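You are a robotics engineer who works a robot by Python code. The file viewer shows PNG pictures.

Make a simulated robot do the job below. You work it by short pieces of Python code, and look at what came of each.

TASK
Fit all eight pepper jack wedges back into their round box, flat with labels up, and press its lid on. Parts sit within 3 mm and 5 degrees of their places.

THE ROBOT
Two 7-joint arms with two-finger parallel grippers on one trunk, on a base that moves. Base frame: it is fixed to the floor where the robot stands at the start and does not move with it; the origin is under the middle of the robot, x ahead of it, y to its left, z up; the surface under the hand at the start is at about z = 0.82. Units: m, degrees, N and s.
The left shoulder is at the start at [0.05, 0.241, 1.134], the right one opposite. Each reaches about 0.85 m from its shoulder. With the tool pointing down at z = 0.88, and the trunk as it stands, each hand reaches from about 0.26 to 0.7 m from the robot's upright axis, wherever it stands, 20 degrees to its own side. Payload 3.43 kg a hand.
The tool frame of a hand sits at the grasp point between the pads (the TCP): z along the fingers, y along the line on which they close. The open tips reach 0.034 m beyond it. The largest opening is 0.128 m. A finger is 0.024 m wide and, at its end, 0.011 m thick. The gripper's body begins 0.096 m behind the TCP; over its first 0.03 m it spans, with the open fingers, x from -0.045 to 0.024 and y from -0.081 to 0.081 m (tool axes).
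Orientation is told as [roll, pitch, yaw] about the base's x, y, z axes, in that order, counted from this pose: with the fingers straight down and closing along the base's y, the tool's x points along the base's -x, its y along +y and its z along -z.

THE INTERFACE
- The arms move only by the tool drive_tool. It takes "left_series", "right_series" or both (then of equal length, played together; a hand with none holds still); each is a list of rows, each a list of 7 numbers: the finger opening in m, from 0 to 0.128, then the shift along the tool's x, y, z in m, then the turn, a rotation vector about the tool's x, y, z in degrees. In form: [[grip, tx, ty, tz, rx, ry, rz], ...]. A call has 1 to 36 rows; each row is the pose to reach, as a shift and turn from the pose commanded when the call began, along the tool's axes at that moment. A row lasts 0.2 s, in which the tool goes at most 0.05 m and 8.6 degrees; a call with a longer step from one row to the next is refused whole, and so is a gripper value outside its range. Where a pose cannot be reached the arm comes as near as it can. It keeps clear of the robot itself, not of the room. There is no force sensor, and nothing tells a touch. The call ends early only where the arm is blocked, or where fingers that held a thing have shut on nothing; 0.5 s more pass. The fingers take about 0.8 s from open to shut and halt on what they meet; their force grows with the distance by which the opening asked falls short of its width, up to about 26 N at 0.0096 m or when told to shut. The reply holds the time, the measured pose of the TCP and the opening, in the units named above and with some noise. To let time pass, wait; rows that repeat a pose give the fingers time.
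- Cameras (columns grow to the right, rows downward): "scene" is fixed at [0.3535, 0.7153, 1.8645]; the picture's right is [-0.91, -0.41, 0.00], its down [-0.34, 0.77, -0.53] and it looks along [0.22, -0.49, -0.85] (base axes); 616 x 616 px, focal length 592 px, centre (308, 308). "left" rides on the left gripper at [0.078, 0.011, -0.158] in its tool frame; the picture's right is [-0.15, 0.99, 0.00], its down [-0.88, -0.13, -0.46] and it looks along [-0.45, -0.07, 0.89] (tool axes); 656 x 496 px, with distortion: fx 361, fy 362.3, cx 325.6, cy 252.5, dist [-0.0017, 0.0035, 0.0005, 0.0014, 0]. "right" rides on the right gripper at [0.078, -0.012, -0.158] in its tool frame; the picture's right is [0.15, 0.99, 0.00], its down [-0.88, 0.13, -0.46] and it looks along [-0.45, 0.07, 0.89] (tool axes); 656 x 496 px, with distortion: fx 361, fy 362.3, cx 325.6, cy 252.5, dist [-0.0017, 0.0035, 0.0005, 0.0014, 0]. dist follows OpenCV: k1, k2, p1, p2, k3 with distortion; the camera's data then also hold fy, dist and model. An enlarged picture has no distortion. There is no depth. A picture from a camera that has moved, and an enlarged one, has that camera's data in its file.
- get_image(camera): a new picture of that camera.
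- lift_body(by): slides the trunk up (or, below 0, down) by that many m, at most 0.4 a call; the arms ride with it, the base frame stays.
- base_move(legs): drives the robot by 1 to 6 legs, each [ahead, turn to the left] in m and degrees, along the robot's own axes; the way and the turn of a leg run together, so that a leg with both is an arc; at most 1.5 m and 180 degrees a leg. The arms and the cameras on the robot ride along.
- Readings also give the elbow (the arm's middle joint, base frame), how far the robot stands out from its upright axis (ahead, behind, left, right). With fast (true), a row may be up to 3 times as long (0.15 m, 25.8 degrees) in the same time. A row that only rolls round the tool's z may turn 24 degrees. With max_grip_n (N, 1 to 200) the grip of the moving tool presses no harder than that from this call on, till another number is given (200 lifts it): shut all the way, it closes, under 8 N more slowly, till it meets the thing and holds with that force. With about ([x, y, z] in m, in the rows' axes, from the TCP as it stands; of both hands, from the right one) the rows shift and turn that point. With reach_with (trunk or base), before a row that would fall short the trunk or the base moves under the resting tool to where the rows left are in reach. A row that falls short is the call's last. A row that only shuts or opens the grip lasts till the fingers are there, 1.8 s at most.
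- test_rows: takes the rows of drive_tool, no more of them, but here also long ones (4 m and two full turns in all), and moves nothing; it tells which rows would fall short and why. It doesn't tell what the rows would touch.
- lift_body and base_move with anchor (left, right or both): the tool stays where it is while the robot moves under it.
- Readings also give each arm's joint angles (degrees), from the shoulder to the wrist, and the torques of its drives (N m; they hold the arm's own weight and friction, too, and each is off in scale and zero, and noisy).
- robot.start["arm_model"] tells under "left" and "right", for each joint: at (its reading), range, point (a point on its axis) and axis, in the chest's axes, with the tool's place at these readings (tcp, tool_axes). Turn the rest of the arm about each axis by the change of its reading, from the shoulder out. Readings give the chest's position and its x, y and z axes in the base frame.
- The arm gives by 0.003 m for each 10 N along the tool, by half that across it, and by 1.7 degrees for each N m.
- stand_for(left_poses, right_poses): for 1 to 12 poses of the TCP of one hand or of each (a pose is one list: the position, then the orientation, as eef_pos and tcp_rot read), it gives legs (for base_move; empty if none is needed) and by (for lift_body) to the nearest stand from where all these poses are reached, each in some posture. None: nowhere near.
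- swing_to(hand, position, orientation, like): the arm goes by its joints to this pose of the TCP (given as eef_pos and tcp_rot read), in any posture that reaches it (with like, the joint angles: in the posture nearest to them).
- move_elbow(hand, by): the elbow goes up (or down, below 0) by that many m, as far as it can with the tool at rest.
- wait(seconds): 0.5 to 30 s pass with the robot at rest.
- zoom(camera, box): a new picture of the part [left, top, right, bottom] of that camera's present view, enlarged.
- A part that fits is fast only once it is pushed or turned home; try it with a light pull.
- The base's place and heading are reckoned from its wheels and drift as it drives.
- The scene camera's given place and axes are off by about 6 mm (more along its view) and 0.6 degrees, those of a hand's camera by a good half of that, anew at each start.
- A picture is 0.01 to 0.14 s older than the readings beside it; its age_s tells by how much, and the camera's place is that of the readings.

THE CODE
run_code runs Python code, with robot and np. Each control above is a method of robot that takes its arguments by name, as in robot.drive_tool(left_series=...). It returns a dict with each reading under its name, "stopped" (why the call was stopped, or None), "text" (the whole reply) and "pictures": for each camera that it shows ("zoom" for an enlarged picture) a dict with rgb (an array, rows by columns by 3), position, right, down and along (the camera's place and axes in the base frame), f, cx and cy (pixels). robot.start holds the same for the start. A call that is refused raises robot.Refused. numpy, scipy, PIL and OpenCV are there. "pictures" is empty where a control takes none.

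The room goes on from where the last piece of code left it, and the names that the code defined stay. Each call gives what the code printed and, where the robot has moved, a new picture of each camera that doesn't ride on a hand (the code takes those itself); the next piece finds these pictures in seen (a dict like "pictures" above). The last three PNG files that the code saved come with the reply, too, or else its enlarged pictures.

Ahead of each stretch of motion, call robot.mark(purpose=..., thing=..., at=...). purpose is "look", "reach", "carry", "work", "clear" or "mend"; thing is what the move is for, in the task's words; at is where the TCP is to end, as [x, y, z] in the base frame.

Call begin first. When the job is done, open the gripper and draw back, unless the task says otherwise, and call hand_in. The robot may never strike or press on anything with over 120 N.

Request:
begin()

```text
The code runs in /workdir/runs/start0.
time: 0.0
left_eef_pos: [0.2884, 0.539, 1.1234]
left_tcp_rot: [0.0, 0.0, 0.0]
left_width: 0.1282
left_joint angles: [115.0, -1.2, 71.2, 94.8, 62.5, 105.3, 78.5]
left_joint torques: [9.66, -2.47, -5.56, -2.28, -0.09, 0.02, -0.05]
left_elbow: [0.3293, 0.2532, 1.2713]
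right_eef_pos: [0.367, -0.0655, 1.1322]
right_tcp_rot: [-0.1, 0.0, -0.1]
right_width: 0.1279
right_joint angles: [108.0, 20.3, -67.1, 97.8, -67.2, 115.2, -93.8]
right_joint torques: [11.22, 0.53, 5.12, -1.15, 0.03, 0.01, 0.02]
right_elbow: [0.3318, -0.3288, 1.2321]
trunk travel left (down, up): [-0.306, 0.095]
robot x, y, heading: [0.0004, -0.0012, 0.1]
stands out: [0.412, 0.28, 0.619, 0.396]
chest position: [0.0001, 0.0007, 1.1346]
chest axes: [[1.0, 0.0, 0.0], [0.0, 1.0, 0.0], [0.0, 0.0, 1.0]]
at 0 s; pictures: scene
```

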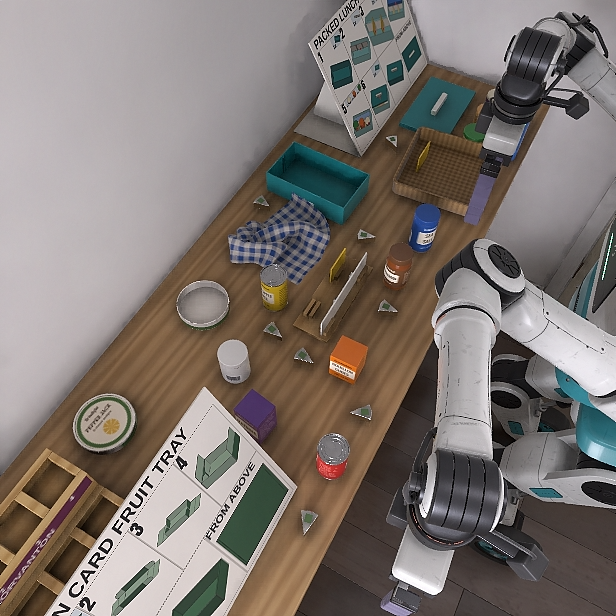

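```python
import numpy as np, cv2
from PIL import Image
print(robot.start.keys())
print(robot.start['arm_model'])
print({k:(v if k!='rgb' else v.shape) for k,v in robot.start['pictures']['scene'].items()})
def save(p,name):
    Image.fromarray(p['rgb']).save(name)
r=robot.get_image(camera='left'); print(r['text']); PL0=r['pictures']['left']; save(PL0,'l.png')
print({k:(v if k!='rgb' else v.shape) for k,v in PL0.items()})
r=robot.get_image(camera='right'); PR0=r['pictures']['right']; save(PR0,'r.png')
r=robot.zoom(camera='scene',box=[150,180,450,480]); print(r['text']); Z=r['pictures']['zoom']; save(Z,'z.png')
print({k:(v if k!='rgb' else v.shape) for k,v in Z.items()})
```

```text
dict_keys(['stopped', 'text', 'time', 'left_eef_pos', 'left_tcp_rot', 'left_width', 'left_joint angles', 'left_joint torques', 'left_elbow', 'right_eef_pos', 'right_tcp_rot', 'right_width', 'right_joint angles', 'right_joint torques', 'right_elbow', 'trunk travel left (down, up)', 'robot x, y, heading', 'stands out', 'chest position', 'chest axes', 'pictures', 'arm_model'])
{'left': {'at': [114.97, -1.2, 71.22, 94.76, 62.48, 105.3, 78.47], 'range': [[-66.0, 170.0], [-23.0, 147.0], [-147.0, 147.0], [2.0, 144.0], [-164.0, 164.0], [-115.0, 115.0], [-172.0, 172.0]], 'point': [[0.05, 0.1768, 0.0], [0.05, 0.2412, 0.0], [0.1343, 0.2392, 0.0393], [0.3286, 0.2536, 0.1368], [0.328, 0.3454, 0.1711], [0.2887, 0.5382, 0.225], [0.2887, 0.5383, 0.17]], 'axis': [[0.0, -1.0, 0.0], [-0.4222, 0.0, 0.9065], [-0.9063, 0.021, -0.4221], [-0.4058, -0.3219, 0.8554], [0.1927, -0.945, -0.2642], [-0.9798, -0.1998, 0.0001], [0.0001, -0.0003, 1.0]], 'slides': [False, False, False, False, False, False, False], 'tcp': [0.2886, 0.5383, -0.011], 'tool_axes': [[-1.0, 0.0001, 0.0001], [0.0001, 1.0, 0.0003], [-0.0001, 0.0003, -1.0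]]}, 'right': {'at': [107.95, 20.25, -67.05, 97.75, -67.22, 115.16, -93.82], 'range': [[-66.0, 170.0], [-23.0, 147.0], [-147.0, 147.0], [2.0, 144.0], [-164.0, 164.0], [-115.0, 115.0], [-172.0, 172.0]], 'point': [[0.05, -0.1767, 0.0], [0.05, -0.2411, 0.0], [0.133, -0.2733, 0.0269], [0.3303, -0.3312, 0.099], [0.3544, -0.2491, 0.1469], [0.3668, -0.0649, 0.2338], [0.3668, -0.0649, 0.1788]], 'axis': [[0.0, -1.0, 0.0], [0.3083, 0.0, -0.9513], [0.8925, -0.3462, 0.2892], [-0.4123, -0.3658, 0.8344], [0.061, 0.9027, 0.4259], [-0.9977, 0.0672, 0.0005], [-0.0004, 0.0008, -1.0]], 'slides': [False, False, False, False, False, False, False], 'tcp': [0.3667, -0.0647, -0.0022], 'tool_axes': [[-1.0, 0.0006, 0.0004], [0.0006, 1.0, 0.0008], [-0.0004, 0.0008, -1.0]]}}
{'position': array([0.3535, 0.7153, 1.8645]), 'right': array([-0.9141, -0.4055,  0.    ]), 'down': array([-0.3433,  0.7739, -0.5321]), 'along': array([ 0.2158, -0.4864, -0.8467]), 'f': 591.5, 'cx': 308.0, 'cy': 308.0, 'age_s': 0.05, 'rgb': (616, 616, 3)}
taken
{'position': array([0.2114, 0.549 , 1.2825]), 'right': array([1.467e-01, 9.892e-01, 3.000e-04]), 'down': array([ 0.8807, -0.1308,  0.4553]), 'along': array([ 0.4504, -0.0665, -0.8904]), 'f': 361.0, 'cx': 325.6, 'cy': 252.5, 'fy': 362.3, 'dist': array([-0.0017,  0.0035,  0.0005,  0.0014,  0.    ]), 'model': 'radial', 'age_s': 0.024, 'rgb': (496, 656, 3)}
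2.05 times; it has an f, cx and cy of its own
{'position': array([0.3535, 0.7153, 1.8645]), 'right': array([-0.9141, -0.4055,  0.    ]), 'down': array([-0.3433,  0.7739, -0.5321]), 'along': array([ 0.2158, -0.4864, -0.8467]), 'f': 1214.5, 'cx': 324.4, 'cy': 262.8, 'age_s': 0.05, 'rgb': (616, 616, 3)}
at 0 s; pictures: l.png, r.png, z.png
```

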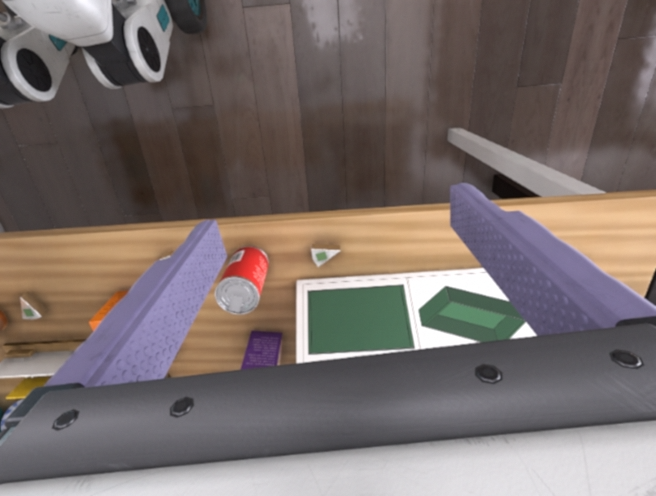

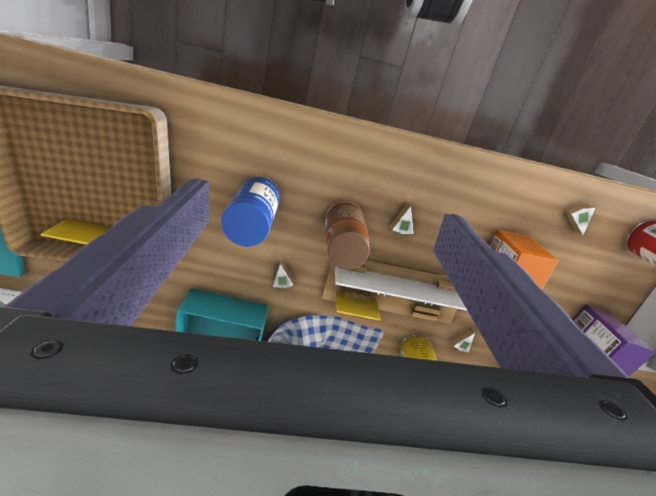

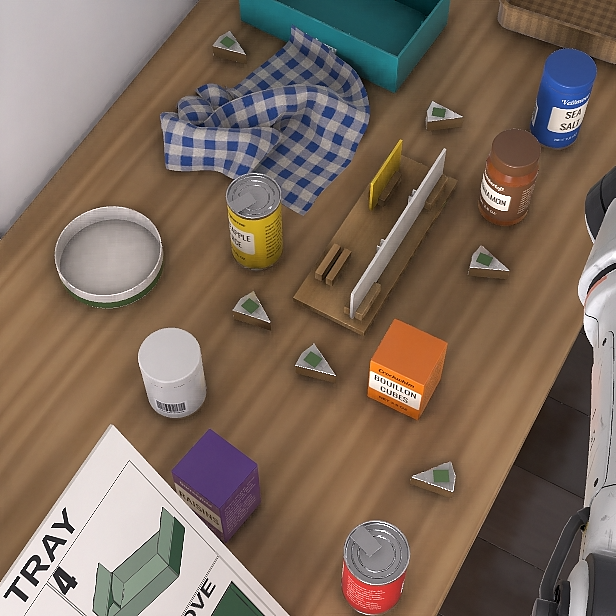

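```python
Wpx=[(392,140),(261,201),(366,235),(387,307),(272,329),(303,355),(363,411),(309,520)]
def zoom(cam,c,h):
    r=robot.zoom(camera=cam,box=[int(c[0]-h),int(c[1]-h),int(c[0]+h),int(c[1]+h)])
    return r['pictures']['zoom']
ZW=[zoom('scene',c,25) for c in Wpx]
print(ZW[0]['rgb'].shape, ZW[0]['f'])
ZB=zoom('scene',(203,305),40); ZL=zoom('scene',(104,423),42)
Image.fromarray(np.vstack([np.hstack([z['rgb'] for z in ZW[0:2]]),np.hstack([z['rgb'] for z in ZW[2:4]])])).save('a.png')
Image.fromarray(np.vstack([np.hstack([z['rgb'] for z in ZW[4:6]]),np.hstack([z['rgb'] for z in ZW[6:8]])])).save('b.png')
Image.fromarray(np.hstack([ZB['rgb'],ZL['rgb']])).save('c.png')
def ray(P,u,v):
    fy=P.get('fy',P['f'])
    x=(u-P['cx'])/P['f']; y=(v-P['cy'])/fy
    if 'dist' in P:
        K=np.array([[P['f'],0,P['cx']],[0,fy,P['cy']],[0,0,1]])
        x,y=cv2.undistortPoints(np.array([[[u,v]]],float),K,np.array(P['dist'],float))[0,0]
    return np.array(P['along'])+x*np.array(P['right'])+y*np.array(P['down'])
def bp(P,u,v,z):
    d=ray(P,u,v); p=np.array(P['position']); return p+d*(z-p[2])/d[2]
def proj(P,X):
    X=np.atleast_2d(np.array(X,float))-np.array(P['position'])
    z=X@P['along']; x=X@P['right']/z; y=X@P['down']/z
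    if 'dist' in P:
        k1,k2,p1,p2,k3=P['dist']; r2=x*x+y*y; rad=1+k1*r2+k2*r2**2+k3*r2**3
        x,y=x*rad+2*p1*x*y+p2*(r2+2*x*x), y*rad+p1*(r2+2*y*y)+2*p2*x*y
    return np.stack([x*P['f']+P['cx'],y*P.get('fy',P['f'])+P['cy']],1)
S0=robot.start['pictures']['scene']
for c in Wpx+[(203,305),(104,423)]: print(c,bp(S0,*c,0.83).round(3))
for c in [(295,615),(430,350),(540,120),(0,475),(300,118)]: print('edge',bp(S0,*c,0.82).round(3))
```

```text
(616, 616, 3) 7286.9
(392, 140) [ 0.626 -0.421  0.83 ]
(261, 201) [ 0.837 -0.104  0.83 ]
(366, 235) [ 0.577 -0.108  0.83 ]
(387, 307) [0.469 0.053 0.83 ]
(272, 329) [0.663 0.196 0.83 ]
(303, 355) [0.582 0.225 0.83 ]
(363, 411) [0.432 0.287 0.83 ]
(309, 520) [0.444 0.506 0.83 ]
(203, 305) [0.819 0.203 0.83 ]
(104, 423) [0.859 0.502 0.83 ]
edge [0.407 0.645 0.82 ]
edge [0.357 0.107 0.82 ]
edge [ 0.302 -0.659  0.82 ]
edge [0.977 0.656 0.82 ]
edge [ 0.877 -0.412  0.82 ]
at 0 s; pictures: a.png, b.png, c.png
```

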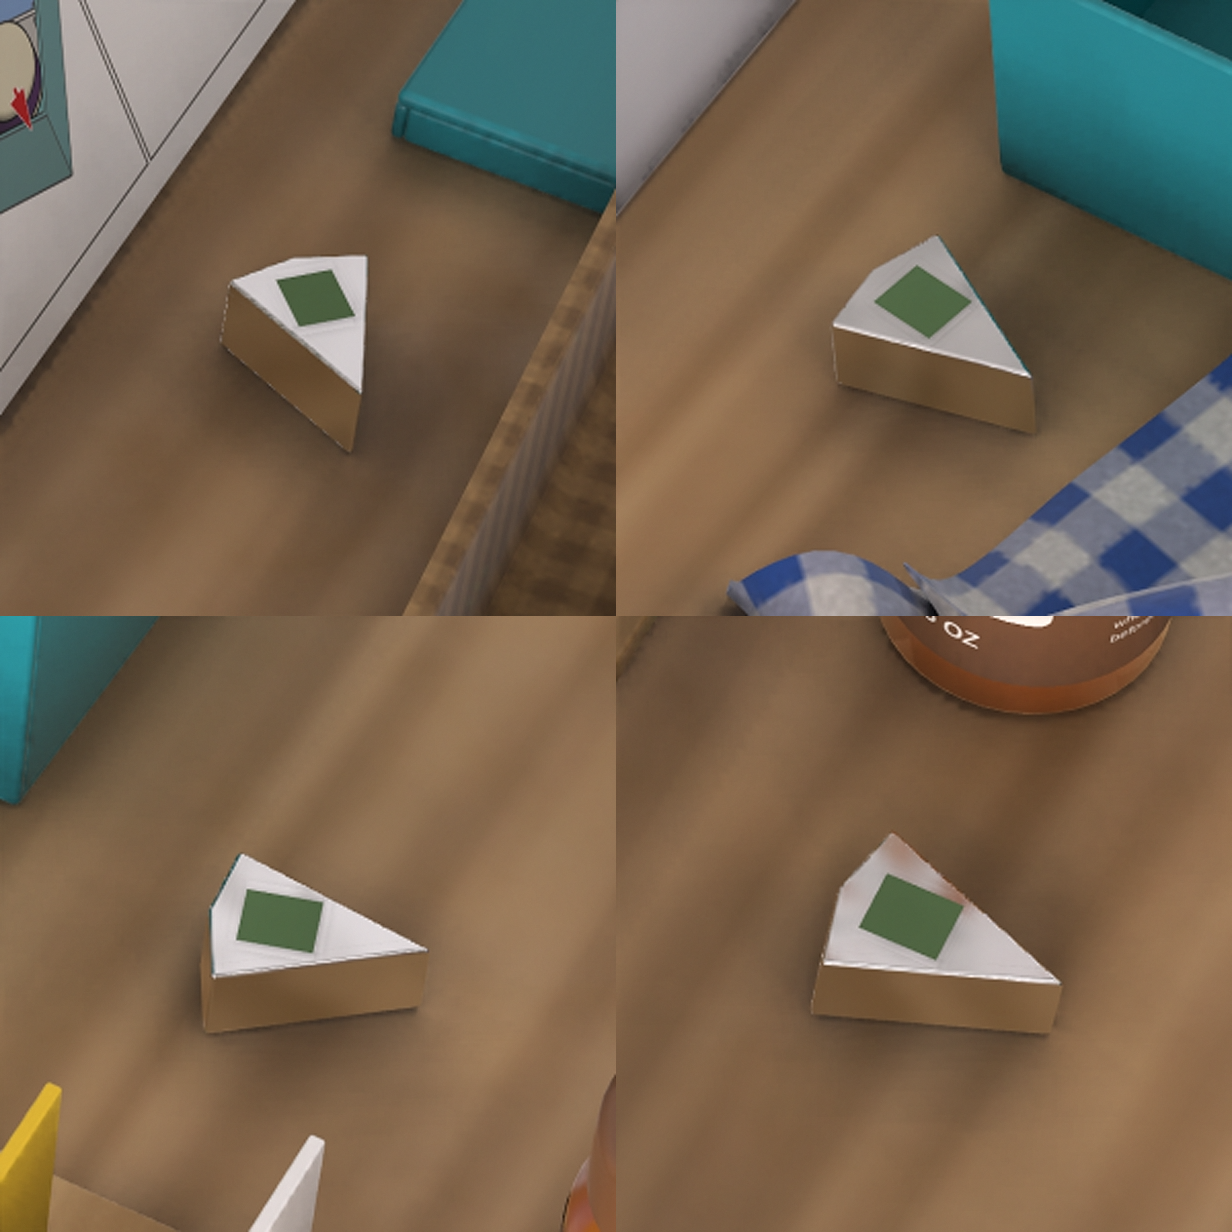

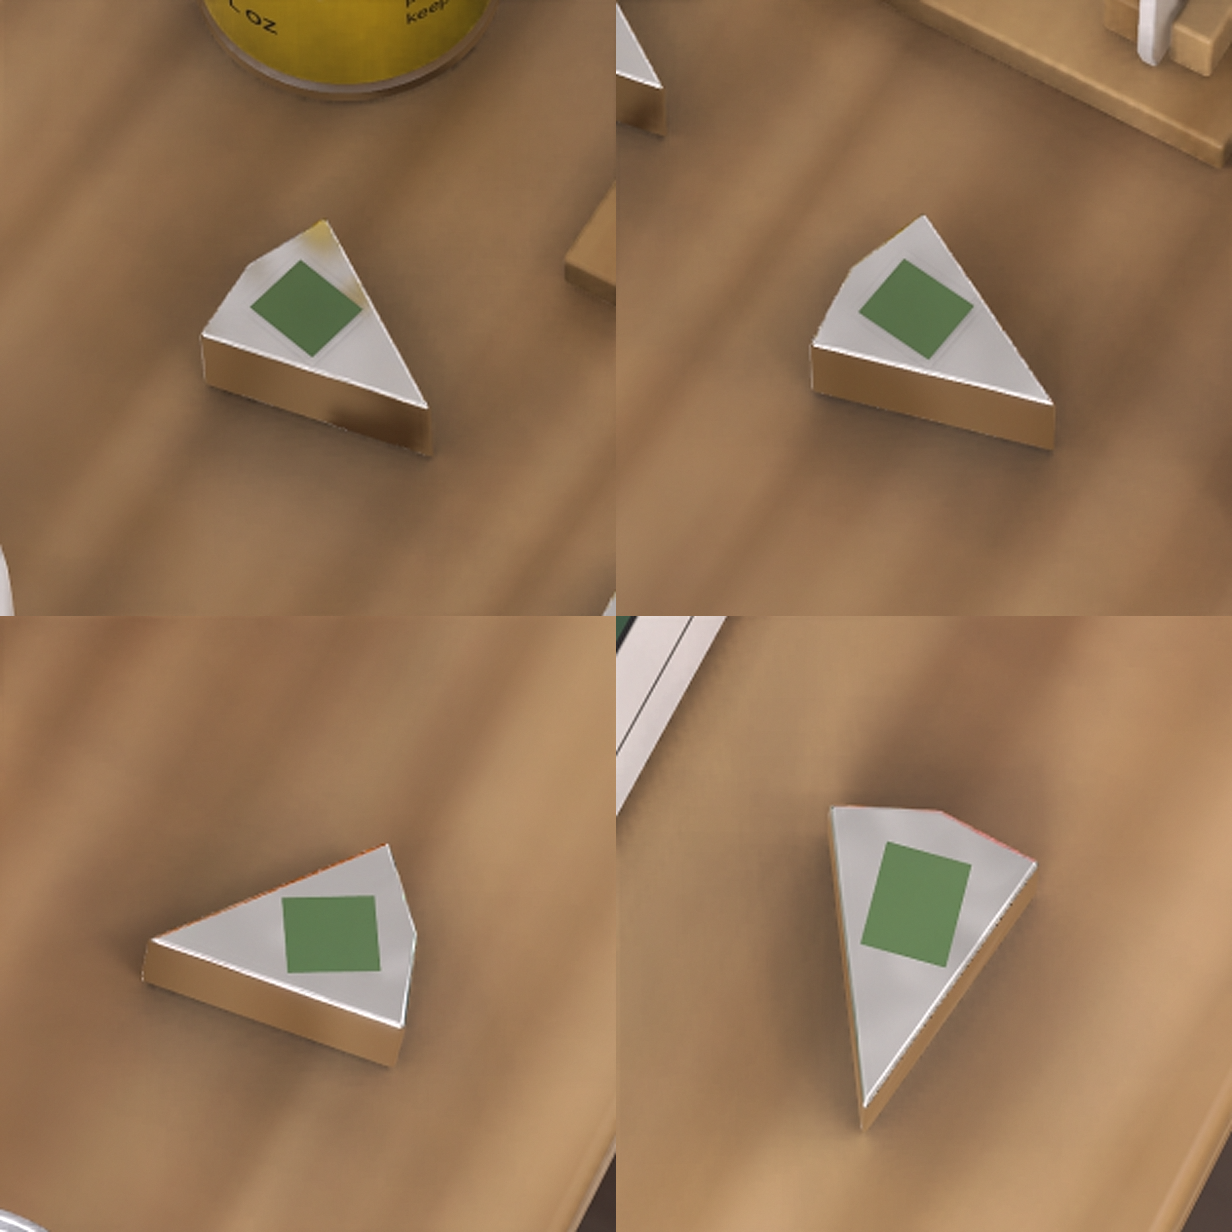

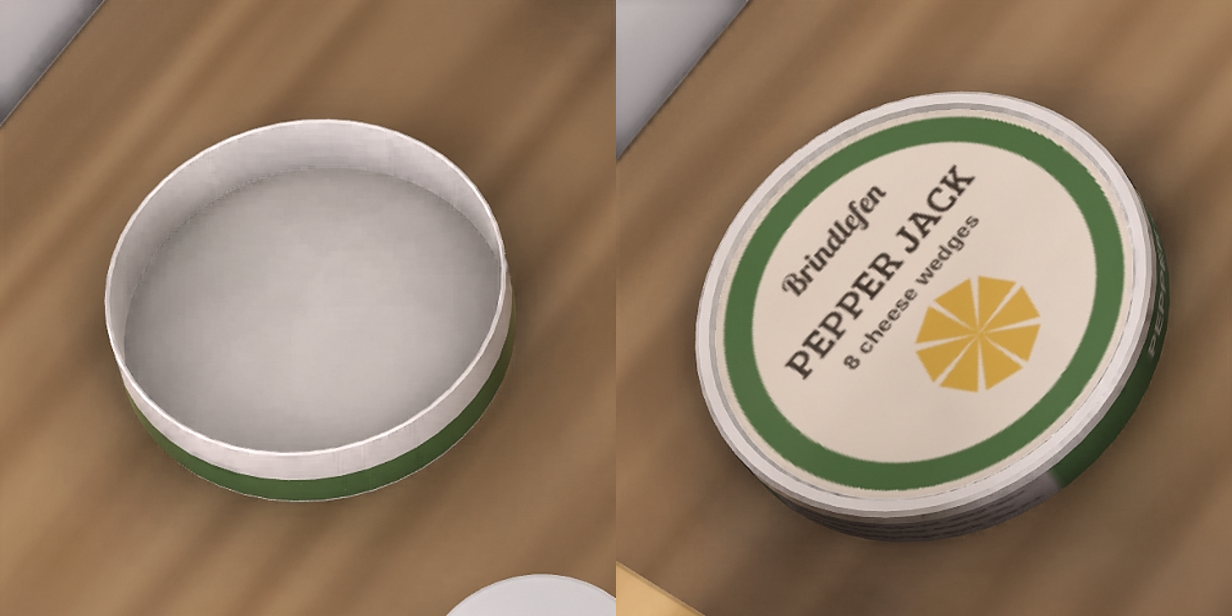

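```python
WV=[[(361,391),(231,283),(296,259),(367,256),(351,453)],
[(415,376),(217,323),(257,271),(321,236),(419,433)],
[(427,334),(214,361),(210,295),(241,238),(420,392)],
[(444,367),(207,347),(224,275),(276,217),(433,418)],
[(427,408),(202,335),(247,267),(326,220),(430,455)],
[(437,404),(196,345),(235,270),(308,215),(436,449)],
[(152,323),(388,228),(416,319),(403,411),(143,364)],
[(248,491),(215,190),(325,196),(420,246),(246,515)]]
from scipy.optimize import least_squares
for i,(z,v) in enumerate(zip(ZW,WV)):
    P=[bp(z,*q,0.838) for q in v[:4]]
    h=least_squares(lambda h: (proj(z,P[0]-[0,0,h[0]])[0]-v[4]),[0.015]).x[0]
    d=P[2]-P[0]
    print(i,'tip',P[0].round(4),'len',[round(np.linalg.norm(P[k]-P[0])*1000,1) for k in (1,2,3)],'w',round(np.linalg.norm(P[1]-P[3])*1000,1),'h',round(h*1000,1),'dir',round(np.degrees(np.arctan2(d[1],d[0])),1))
a=zoom('right',(403,221),30); b=zoom('right',(582,218),30); c=zoom('right',(283,277),30); d=zoom('left',(324,257),30); e=zoom('right',(465,343),30)
HZ0=dict(w3=a,w6=b,w2=c,w7=d,w5=e)
print(a['rgb'].shape,{k:v for k,v in a.items() if k!='rgb'})
Image.fromarray(np.vstack([np.hstack([a['rgb'],b['rgb']]),np.hstack([c['rgb'],d['rgb']])])).save('a.png')
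save(e,'b.png')
```

```text
0 tip [ 0.6065 -0.3936  0.838 ] len [np.float64(39.4), np.float64(39.6), np.float64(39.4)] w 29.3 h 16.3 dir -51.2
1 tip [ 0.8072 -0.0904  0.838 ] len [np.float64(39.8), np.float64(40.3), np.float64(39.8)] w 28.7 h 15.7 dir -16.6
2 tip [ 0.5533 -0.1049  0.838 ] len [np.float64(39.1), np.float64(39.7), np.float64(39.3)] w 29.1 h 16.5 dir 10.8
3 tip [0.4434 0.0594 0.838 ] len [np.float64(39.2), np.float64(39.6), np.float64(39.3)] w 28.9 h 16.1 dir -3.2
4 tip [0.6353 0.2093 0.838 ] len [np.float64(39.3), np.float64(40.0), np.float64(39.4)] w 29.2 h 15.6 dir -17.4
5 tip [0.5546 0.2359 0.838 ] len [np.float64(39.4), np.float64(39.9), np.float64(39.4)] w 29.2 h 15.8 dir -12.7
6 tip [0.4516 0.3016 0.838 ] len [np.float64(39.3), np.float64(39.6), np.float64(39.4)] w 29.2 h 16.4 dir -155.2
7 tip [0.4415 0.5327 0.838 ] len [np.float64(39.5), np.float64(39.8), np.float64(39.4)] w 29.0 h 15.9 dir -81.2
(502, 656, 3) {'position': array([ 0.2903, -0.0773,  1.29  ]), 'right': array([-1.445e-01,  9.895e-01,  2.000e-04]), 'down': array([0.8812, 0.1286, 0.4548]), 'along': array([ 0.4501,  0.0659, -0.8906]), 'f': 3025.7, 'cx': -320.0, 'cy': 513.8, 'age_s': 0.046}
at 0 s; pictures: a.png, b.png
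```

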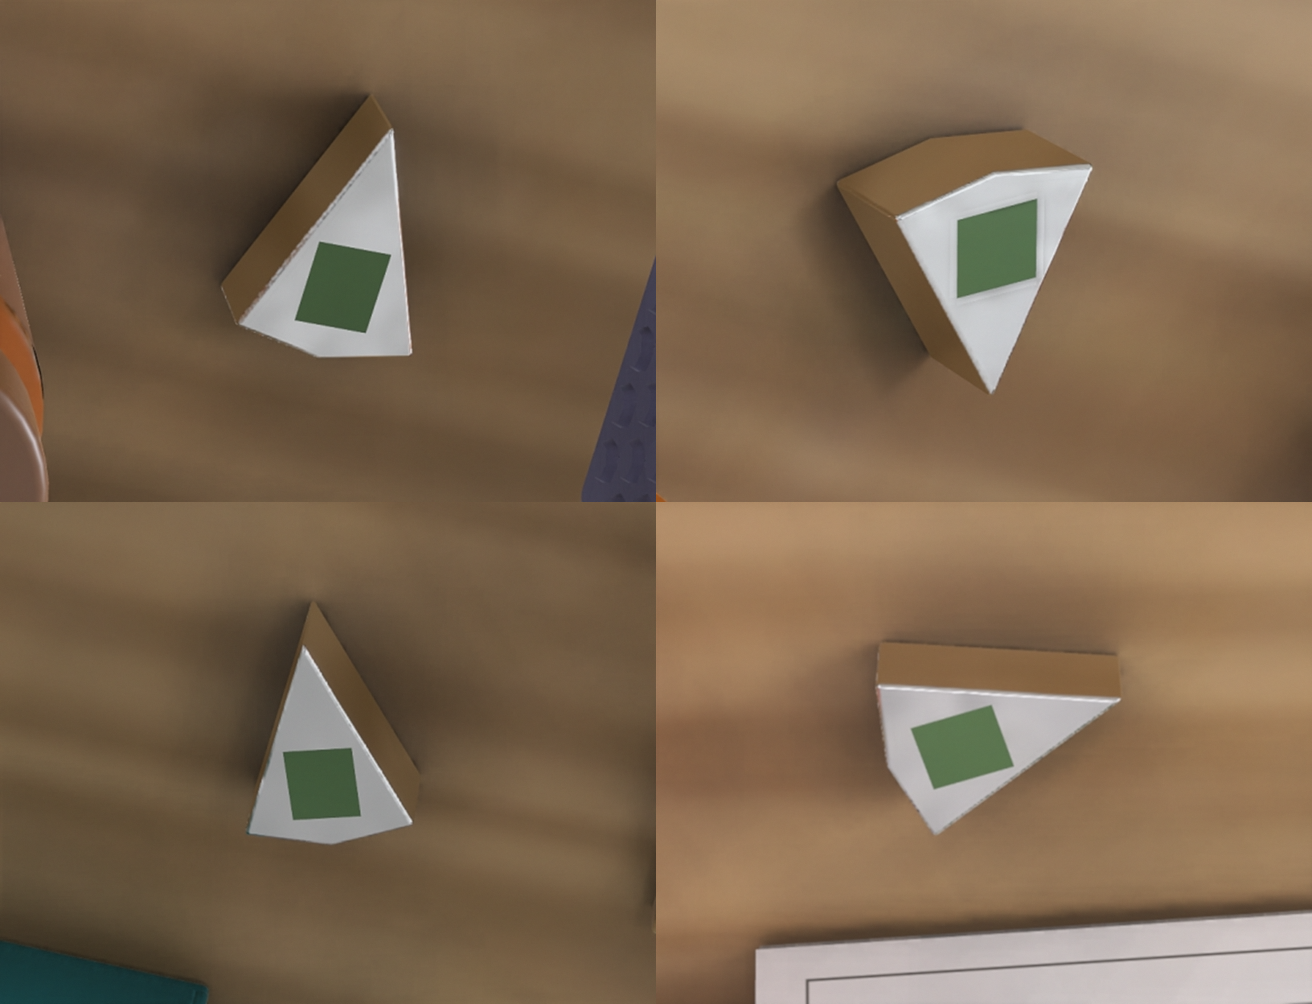

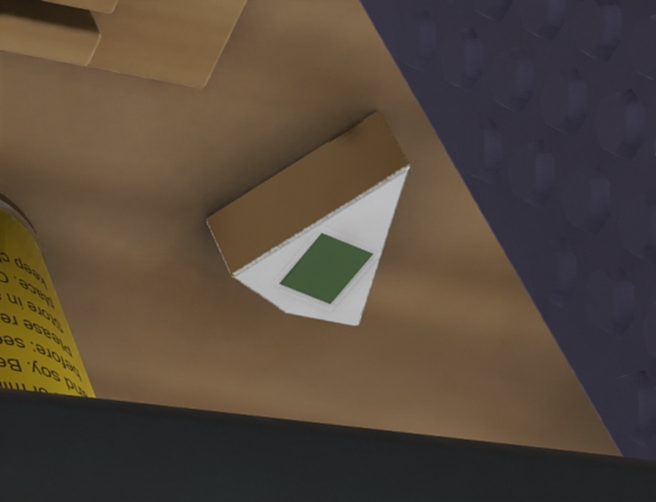

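```python
HV=dict(w3=[(392,129),(239,324),(318,356),(411,353)],w6=[(336,392),(242,218),(337,174),(436,166)],w2=[(305,145),(248,331),(332,342),(412,321)],w7=[(463,198),(222,184),(232,263),(279,332)],w5=[(409,166),(233,275),(287,313),(358,325)])
for k,v in HV.items():
    P=[bp(HZ0[k],*q,0.838) for q in v]; d=P[2]-P[0]
    print(k,'tip',P[0].round(4),'len',[round(float(np.linalg.norm(P[j]-P[0])*1000),1) for j in (1,2,3)],'w',round(np.linalg.norm(P[1]-P[3])*1000,1),'dir',round(np.degrees(np.arctan2(d[1],d[0])),1))
def circ(P):
    P=np.array(P); f=lambda c: np.hypot(P[:,0]-c[0],P[:,1]-c[1])-c[2]
    s=least_squares(f,[*P[:,:2].mean(0),0.05]); return s.x, np.abs(s.fun).max()
rim=[(105,300),(130,218),(200,148),(320,119),(420,143),(490,215),(508,275),(480,358),(400,428),(280,453),(180,428),(125,370)]
for z in (0.84,0.845): print(circ([bp(ZB,*q,z) for q in rim]))
print('bottom',circ([bp(ZB,*q,0.822) for q in [(135,415),(180,465),(240,495),(300,501),(380,489),(450,448),(500,390)]]))
print('floor',circ([bp(ZB,*q,0.823) for q in [(130,295),(160,238),(220,189),(280,170),(340,166),(420,187),(480,235)]]))
lid=[(81,330),(100,235),(165,150),(240,107),(330,92),(430,112),(500,165),(540,260),(520,370),(460,450),(380,500),(280,518),(180,490),(110,420)]
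print('lid',circ([bp(ZL,*q,0.84) for q in lid]))
# top view
big=np.zeros((616*3,616*3,3),np.uint8)
tiles=[]
for i in range(3):
    for j in range(3):
        tiles.append(robot.zoom(camera='scene',box=[j*205,i*205,j*205+206,i*205+206])['pictures']['zoom'])
def topview(tiles,z,x0,x1,y0,y1,res):
    xs=np.arange(x1,x0,-res); ys=np.arange(y1,y0,-res)
    X,Y=np.meshgrid(xs,ys,indexing='ij'); pts=np.stack([X.ravel(),Y.ravel(),np.full(X.size,z)],1)
    out=np.zeros(X.shape+(3,),np.uint8)
    for t in tiles:
        uv=proj(t,pts).reshape(X.shape+(2,)).astype(np.float32)
        H,W=t['rgb'].shape[:2]
        m=(uv[...,0]>=0)&(uv[...,0]<=W-1)&(uv[...,1]>=0)&(uv[...,1]<=H-1)
        im=cv2.remap(t['rgb'],uv[...,0],uv[...,1],cv2.INTER_LINEAR); out[m]=im[m]
    return out
tv=topview(tiles,0.822,0.2,1.05,-0.7,0.8,0.001)
for x in np.arange(0.3,1.05,0.1):
    r_=int(round((1.05-x)*1000)); cv2.line(tv,(0,r_),(1500,r_),(255,255,0),1); cv2.putText(tv,'%.1f'%x,(2,r_-2),0,0.5,(255,0,0),1)
for y in np.arange(-0.6,0.8,0.1):
    c_=int(round((0.8-y)*1000)); cv2.line(tv,(c_,0),(c_,850),(255,255,0),1); cv2.putText(tv,'%.1f'%y,(c_+2,845),0,0.5,(255,0,0),1)
Image.fromarray(tv).save('a.png')
```

```text
w3 tip [0.4352 0.0573 0.838 ] len [39.6, 39.9, 39.2] w 29.0 dir -3.1
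w6 tip [0.4411 0.3005 0.838 ] len [39.1, 39.5, 39.1] w 29.2 dir -154.0
w2 tip [ 0.5468 -0.1053  0.838 ] len [39.4, 39.8, 39.1] w 29.1 dir 11.9
w7 tip [0.4364 0.536  0.838 ] len [39.7, 40.1, 39.6] w 29.3 dir -80.9
w5 tip [0.6255 0.2102 0.838 ] len [39.3, 39.9, 39.3] w 29.2 dir -16.8
(array([0.81912513, 0.20074257, 0.05341508]), np.float64(0.0012196810700924807))
(array([0.81685268, 0.20325383, 0.05315439]), np.float64(0.0012137285024341332))
bottom (array([0.81666127, 0.20339421, 0.05384622]), np.float64(0.00029875448412350347))
floor (array([0.81933324, 0.20233874, 0.05119689]), np.float64(0.0007751749493118965))
lid (array([0.85504355, 0.50125531, 0.05654901]), np.float64(0.00277213371851473))
at 0 s; pictures: a.png
```

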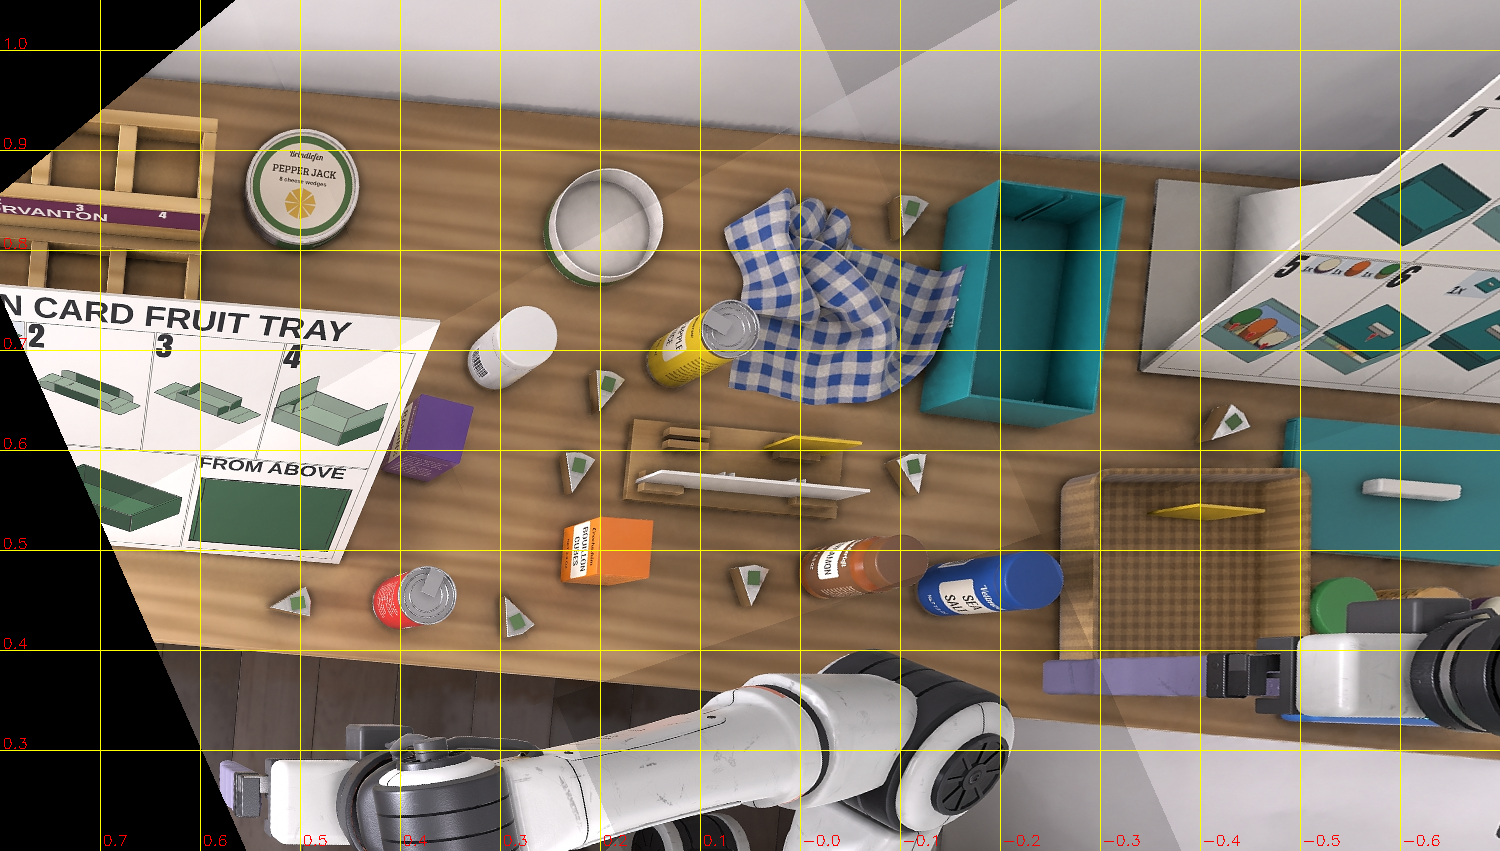

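```python
z1=robot.zoom(camera='scene',box=[400,200,616,600])['pictures']['zoom']; save(z1,'a.png')
z2=robot.zoom(camera='left',box=[0,0,328,248])['pictures']['zoom']; save(z2,'b.png')
z3=robot.zoom(camera='scene',box=[400,0,616,250])['pictures']['zoom']; save(z3,'c.png')
for L,R in [([[0.81,0.2,0.87,0,0,0]],None),(None,[[0.81,0.2,0.87,0,0,0]]),([[0.81,0.2,0.87,0,0,0]],[[0.81,0.2,0.87,0,0,0]]),([[0.84,0.2,0.87,0,0,0],[0.85,0.5,0.86,0,0,0]],None),([[0.81,0.2,0.87,0,0,0],[0.85,0.5,0.86,0,0,0]],[[0.81,0.2,0.87,0,0,0],[0.83,-0.1,0.86,0,0,0],[0.62,-0.41,0.86,0,0,0]])]:
    kw={}
    if L: kw['left_poses']=L
    if R: kw['right_poses']=R
    try: print(robot.stand_for(**kw)['text'])
    except robot.Refused as e: print('ref',e)
```

```text
legs: [[0.15, 0.0], [0.0, -30.0]]
by: 0.0
legs: [[0.0, 26.6], [0.1677, 0.0], [0.0, 33.4]]
by: -0.1
legs: None
by: None
legs: [[0.0, 63.4], [0.3354, 0.0], [0.0, -123.4]]
by: 0.0
legs: None
by: None
at 0 s; pictures: scene, a.png, b.png, c.png
```

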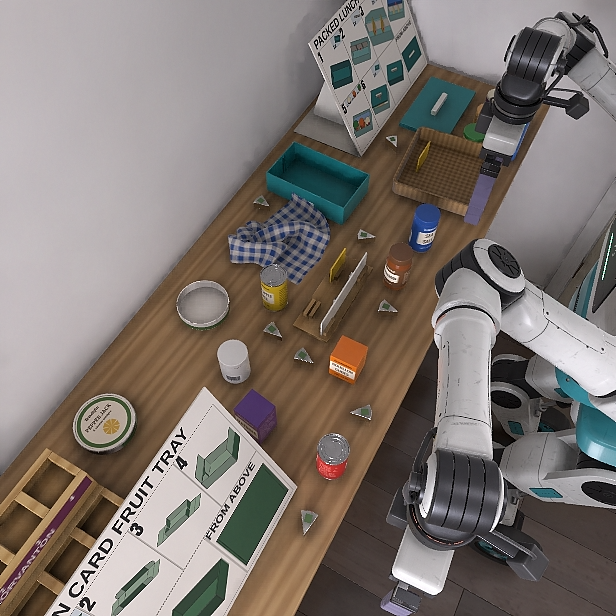

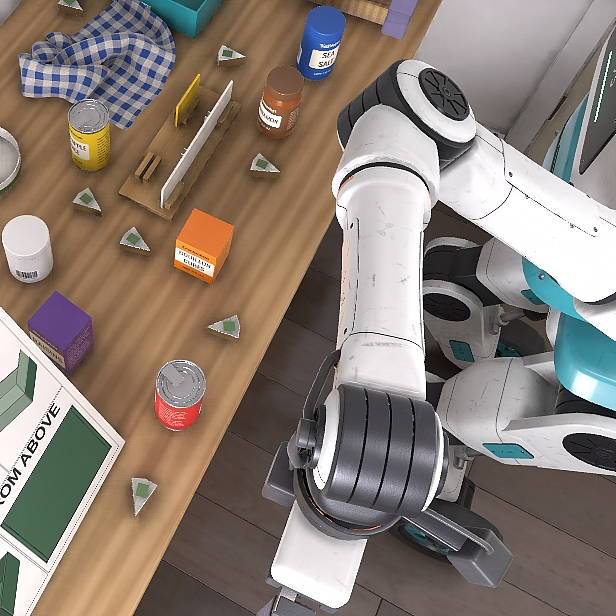

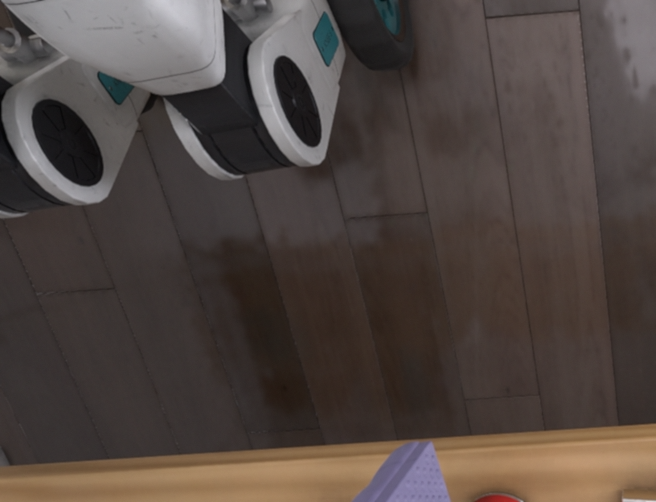

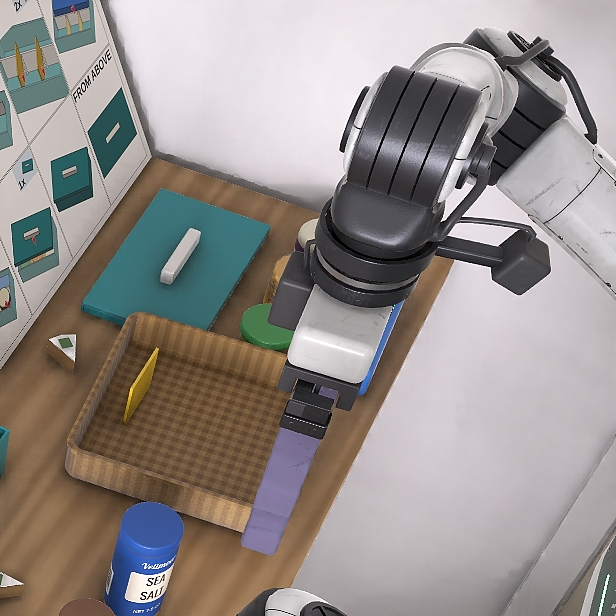

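```python
from scipy.spatial.transform import Rotation as Rot
np.set_printoptions(suppress=True,precision=4,linewidth=160)
for z in (0.7,0.8,0.9,1.0,1.1): print(z,'pelvis',bp(z1,555,355,z),'belly',bp(z1,523,265,z),'chest',bp(z1,547,165,z),'hip centre',bp(z1,590,445,z))
def tri(obs):
    A=np.zeros((3,3)); b=np.zeros(3)
    for P,u,v in obs:
        d=ray(P,u,v); d/=np.linalg.norm(d); M=np.eye(3)-np.outer(d,d); A+=M; b+=M@P['position']
    return np.linalg.solve(A,b)
print('right knee disc',tri([(z1,445,305),(z2,68,142)]))
print('red can',tri([(S0,334,447),(PL0,237,295)]))
print('salt',tri([(S0,427,215),(PR0,246,223)]))
print('cinn',tri([(S0,401,252),(PR0,348,248)]))
print('orange',tri([(Z,447,339),(PR0,522,252)]))
print('white card',tri([(Z,445,149),(PR0,336,283)]))
# cards: bottom corner and top corner share the along-table coordinate
def cardtop(b0,b1,t0):
    B0=bp(S0,*b0,0.825); B1=bp(S0,*b1,0.825); e=(B1-B0)/np.linalg.norm(B1-B0)
    d=ray(S0,*t0); p=S0['position']; s=((B0-p)@e)/(d@e); return B0,B1,p+s*d
print('left card',cardtop((296,488),(224,615),(205,387)))
print('right card',cardtop((361,156),(429,63),(308,43)))
for nm,q,z in [('table corner',(429,63),0.82),('table corner front',(548,106),0.82)]: print(nm,bp(S0,*q,z))
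print('leg L',bp(PL0,450,137,0.0),bp(PL0,590,192,0.6),'leg R',bp(PR0,133,55,0.0),bp(PR0,85,20,0.0),bp(PR0,600,170,0.0))
def height(P,top,bot):
    B=bp(P,*bot,0.822); h=least_squares(lambda h: proj(P,B+[0,0,h[0]])[0]-top,[0.05]).x[0]; return B,h
print('yellow can',height(Z,(254,218),(257,270)))
print('white jar',height(Z,(171,381),(177,417)))
print('purple',height(Z,(222,508),(225,545)))
print('orange',height(Z,(423,387),(417,419)))
print('teal',height(Z,(398,58),(396,93)))
print('basket',height(z3,(68,445),(66,470)))
print('yellow in basket',tri([(z3,157,349),(PR0,41,235)]))
```

```text
0.7 pelvis [0.0248 0.0946 0.7   ] belly [ 0.0908 -0.0216  0.7   ] chest [ 0.0914 -0.2042  0.7   ] hip centre [-0.0377  0.1971  0.7   ]
0.8 pelvis [0.0531 0.1479 0.8   ] belly [0.1133 0.0417 0.8   ] chest [ 0.1139 -0.1252  0.8   ] hip centre [-0.0041  0.2416  0.8   ]
0.9 pelvis [0.0813 0.2012 0.9   ] belly [0.1359 0.105  0.9   ] chest [ 0.1364 -0.0462  0.9   ] hip centre [0.0295 0.2861 0.9   ]
1.0 pelvis [0.1095 0.2545 1.    ] belly [0.1585 0.1682 1.    ] chest [0.1589 0.0327 1.    ] hip centre [0.0631 0.3306 1.    ]
1.1 pelvis [0.1377 0.3078 1.1   ] belly [0.181  0.2315 1.1   ] chest [0.1814 0.1117 1.1   ] hip centre [0.0967 0.3751 1.1   ]
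right knee disc [ 0.1253 -0.0869  0.3903]
red can [0.4479 0.3981 0.9005]
salt [ 0.4592 -0.1445  0.9118]
cinn [ 0.4746 -0.0258  0.9148]
orange [0.4604 0.1897 0.8947]
white card [ 0.5464 -0.0269  0.875 ]
left card (array([0.4874, 0.4652, 0.825 ]), array([0.5085, 0.6902, 0.825 ]), array([0.6312, 0.4517, 1.0901]))
right card (array([ 0.6787, -0.3412,  0.825 ]), array([ 0.6373, -0.7617,  0.825 ]), array([ 0.8288, -0.356 ,  1.0823]))
table corner [ 0.6387 -0.7688  0.82  ]
table corner front [ 0.294  -0.7222  0.82  ]
leg L [0.4841 0.9399 0.    ] [0.5014 1.0276 0.6   ] leg R [ 0.3423 -0.6821  0.    ] [ 0.2686 -0.8169  0.    ] [0.4722 0.9432 0.    ]
yellow can (array([0.6779, 0.1519, 0.822 ]), np.float64(0.09303314953261944))
white jar (array([0.6764, 0.3288, 0.822 ]), np.float64(0.07393136385118934))
purple (array([0.58  , 0.4216, 0.822 ]), np.float64(0.08847562130168997))
orange (array([0.4696, 0.2394, 0.822 ]), np.float64(0.06772256923542658))
teal (array([ 0.6368, -0.1196,  0.822 ]), np.float64(0.057644561313800344))
basket (array([ 0.5684, -0.2663,  0.822 ]), np.float64(0.033350228103927716))
yellow in basket [ 0.5314 -0.4116  0.8674]
at 0 s; pictures: none, as the robot has not moved
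```

```python
f1=zoom('scene',(480,195),35); f2=zoom('right',(170,230),70); f3=zoom('right',(480,260),70); f4=zoom('left',(180,265),70); f5=zoom('left',(500,230),70)
save(f1,'a.png')
Image.fromarray(np.vstack([np.hstack([f2['rgb'],f3['rgb']]),np.hstack([f4['rgb'],f5['rgb']])])).save('b.png')
R0=np.diag([-1.,1,-1])
def RR(rpy): return Rot.from_euler('xyz',rpy,degrees=True).as_matrix()@R0
def rowto(p0,Ra,p,Rb,g):
    return [g,*(Ra.T@(np.array(p)-p0)),*Rot.from_matrix(Ra.T@Rb).as_rotvec(degrees=True)]
p0=np.array(robot.start['left_eef_pos'])
rows=[rowto(p0,R0,[x,0.241,0.87 if x>0.5 else 1.0],R0,0.05) for x in (0.45,0.6,0.62,0.63,0.64,0.65,0.66,0.67,0.68,0.7)]
print(robot.test_rows(left_series=rows)['text'])
rows=[rowto(p0,R0,[x,0.241,0.87 if x<0.44 else 1.0],R0,0.05) for x in (0.45,0.4,0.35,0.32,0.3,0.28,0.26,0.24,0.22)]
print(robot.test_rows(left_series=rows)['text'])
```

```text
left hand would fall short: row 1, 2, 3, 4, 5, 6, 7, 8, 9, 10 (row 1: the arm would meet the robot's body; short by 0.107 m and 0.0 degrees; no clear posture reaches the last pose from here; it does with the base 0.1 m ahead and 0.0 to the left; it does with the tool turned by [0.0, -30.0, 0.0] degrees about the base axes; with reach_with the robot looks for a place from which the rows are in reach)
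left hand would fall short: row 1, 2, 3, 4, 5, 6, 7, 8, 9 (row 1: the arm would meet the robot's body; short by 0.107 m and 0.0 degrees; the last pose is in reach with the trunk moved by -0.2 m; with reach_with the robot looks for a place from which the rows are in reach)
at 0 s; pictures: scene, a.png, b.png
```

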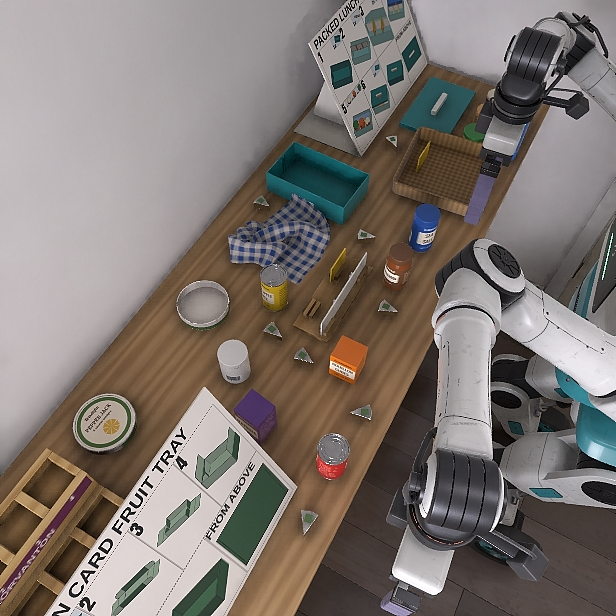

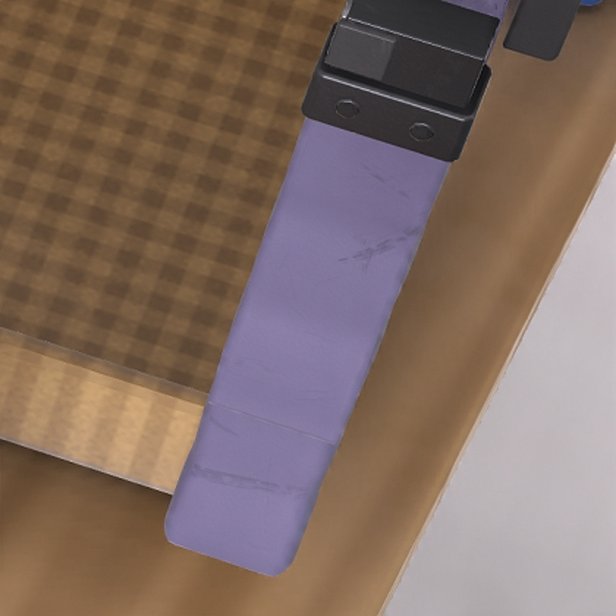

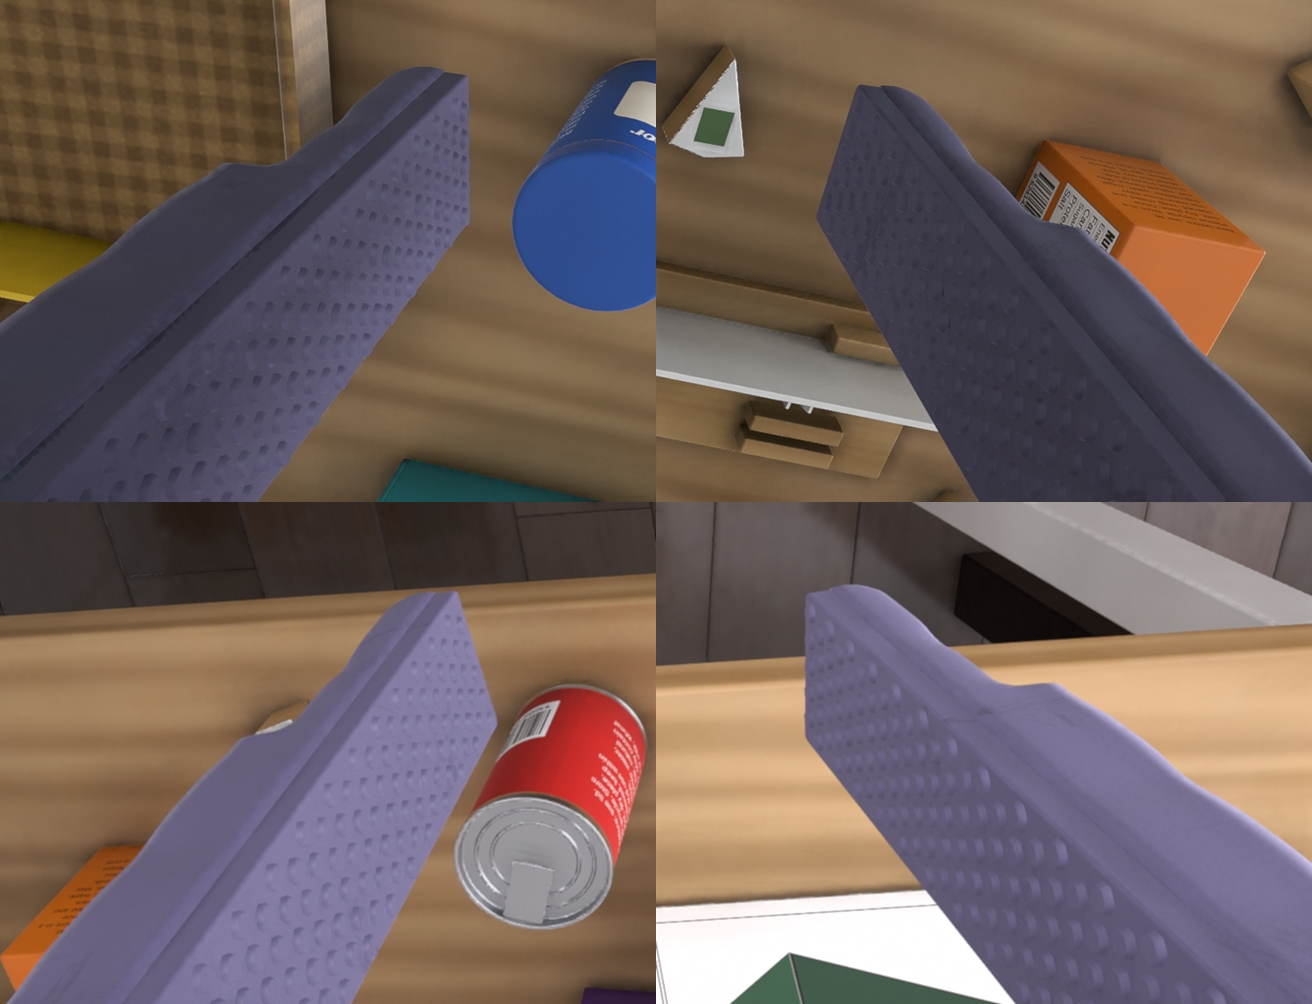

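```python
AM=robot.start['arm_model']
def fk(h,q):
    m=AM[h]; R=np.eye(3); t=np.zeros(3); pts=[]
    for i in range(7):
        p=np.array(m['point'][i]); a=np.array(m['axis'][i]); a/=np.linalg.norm(a)
        pts.append(R@p+t)
        Ri=Rot.from_rotvec(a*np.radians(q[i]-m['at'][i])).as_matrix()
        t=R@(p-Ri@p)+t; R=R@Ri
    return R@np.array(m['tcp'])+t, R@np.array(m['tool_axes']).T, np.array(pts)
for q4 in (2,8,15,25,35,45,60,120,144):
    q=list(AM['left']['at']); q[3]=q4; _,_,P=fk('left',q); print(q4,np.linalg.norm(P[5]-P[1]).round(3))
print(fk('left',[0]*7)); print(fk('right',[0]*7))
def tst(h,poses,st=robot.start):
    p0=np.array(st[h+'_eef_pos']); Ra=RR(st[h+'_tcp_rot'])
    rows=[rowto(p0,Ra,p[:3],RR(p[3:]) if len(p)==6 else RR([0,0,p[3] if len(p)>3 else 0]),0.05) for p in poses]
    try:
        r=robot.test_rows(**{h+'_series':rows}); print(r['text']); return r
    except robot.Refused as e: print('refused',e)
r=tst('left',[[0.35,0.45,0.95],[0.45,0.35,0.9],[0.55,0.241,0.87]]+[[x,0.241,0.87] for x in (0.6,0.62,0.63,0.64,0.65,0.66,0.67,0.68,0.7)])
print(r.keys())
tst('right',[[0.45,-0.1,0.95],[0.5,-0.2,0.9],[0.55,-0.241,0.87]]+[[x,-0.241,0.87] for x in (0.6,0.62,0.63,0.64,0.65,0.66,0.67,0.68,0.7)])
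tst('left',[[0.35,0.45,1.0],[0.40,0.35,0.98],[0.42,0.29,0.95],[0.42,0.29,0.87]])
tst('left',[[0.35,0.5,1.0],[0.42,0.51,0.95],[0.44,0.51,0.87]])
tst('right',[[0.42,0.0,1.05],[0.46,0.056,0.95],[0.46,0.056,0.87]]);
```

```text
2 0.611
8 0.611
15 0.61
25 0.604
35 0.594
45 0.579
60 0.548
120 0.34
144 0.227
(array([ 0.0499,  0.2412, -0.8459]), array([[-1.    ,  0.    ,  0.0001],
       [ 0.    ,  1.    ,  0.0001],
       [-0.0001,  0.0001, -1.    ]]), array([[ 0.05  ,  0.1768,  0.    ],
       [ 0.05  ,  0.2412,  0.    ],
       [ 0.05  ,  0.2411, -0.093 ],
       [ 0.07  ,  0.2412, -0.31  ],
       [ 0.05  ,  0.2412, -0.4059],
       [ 0.05  ,  0.2412, -0.6099],
       [ 0.05  ,  0.2412, -0.6649]]))
(array([ 0.05  , -0.2411, -0.846 ]), array([[-1.    , -0.    ,  0.0002],
       [-0.    ,  1.    , -0.0001],
       [-0.0002, -0.0001, -1.    ]]), array([[ 0.05  , -0.1767,  0.    ],
       [ 0.05  , -0.2411,  0.    ],
       [ 0.05  , -0.2411, -0.093 ],
       [ 0.07  , -0.2411, -0.31  ],
       [ 0.0499, -0.2411, -0.406 ],
       [ 0.0499, -0.2412, -0.61  ],
       [ 0.05  , -0.2412, -0.665 ]]))
left hand would fall short: row 3, 4, 5, 6, 7, 8, 9, 10, 11, 12 (row 3: the arm would meet the robot's body; short by 0.125 m and 0.0 degrees; no clear posture reaches the last pose from here; it does with the base 0.1 m ahead and 0.0 to the left; it does with the tool turned by [0.0, -30.0, 0.0] degrees about the base axes; with reach_with the robot looks for a place from which the rows are in reach)
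dict_keys(['stopped', 'text', 'left hand would fall short', 'pictures'])
right hand would fall short: row 10, 11, 12 (row 10: joint 7 at its end (1 is at the shoulder); short by 0.011 m and 0.0 degrees; no clear posture reaches the last pose from here; it does with the base 0.1 m ahead and 0.0 to the left; it does with the tool turned by [0.0, -30.0, 0.0] degrees about the base axes; with reach_with the robot looks for a place from which the rows are in reach)
left hand would fall short: row 3, 4 (row 3: the arm would meet the robot's body; short by 0.056 m and 0.0 degrees; another posture of the arm reaches the last pose; with reach_with the robot looks for a place from which the rows are in reach)
every row is in reach
every row is in reach
at 0 s; pictures: scene
```

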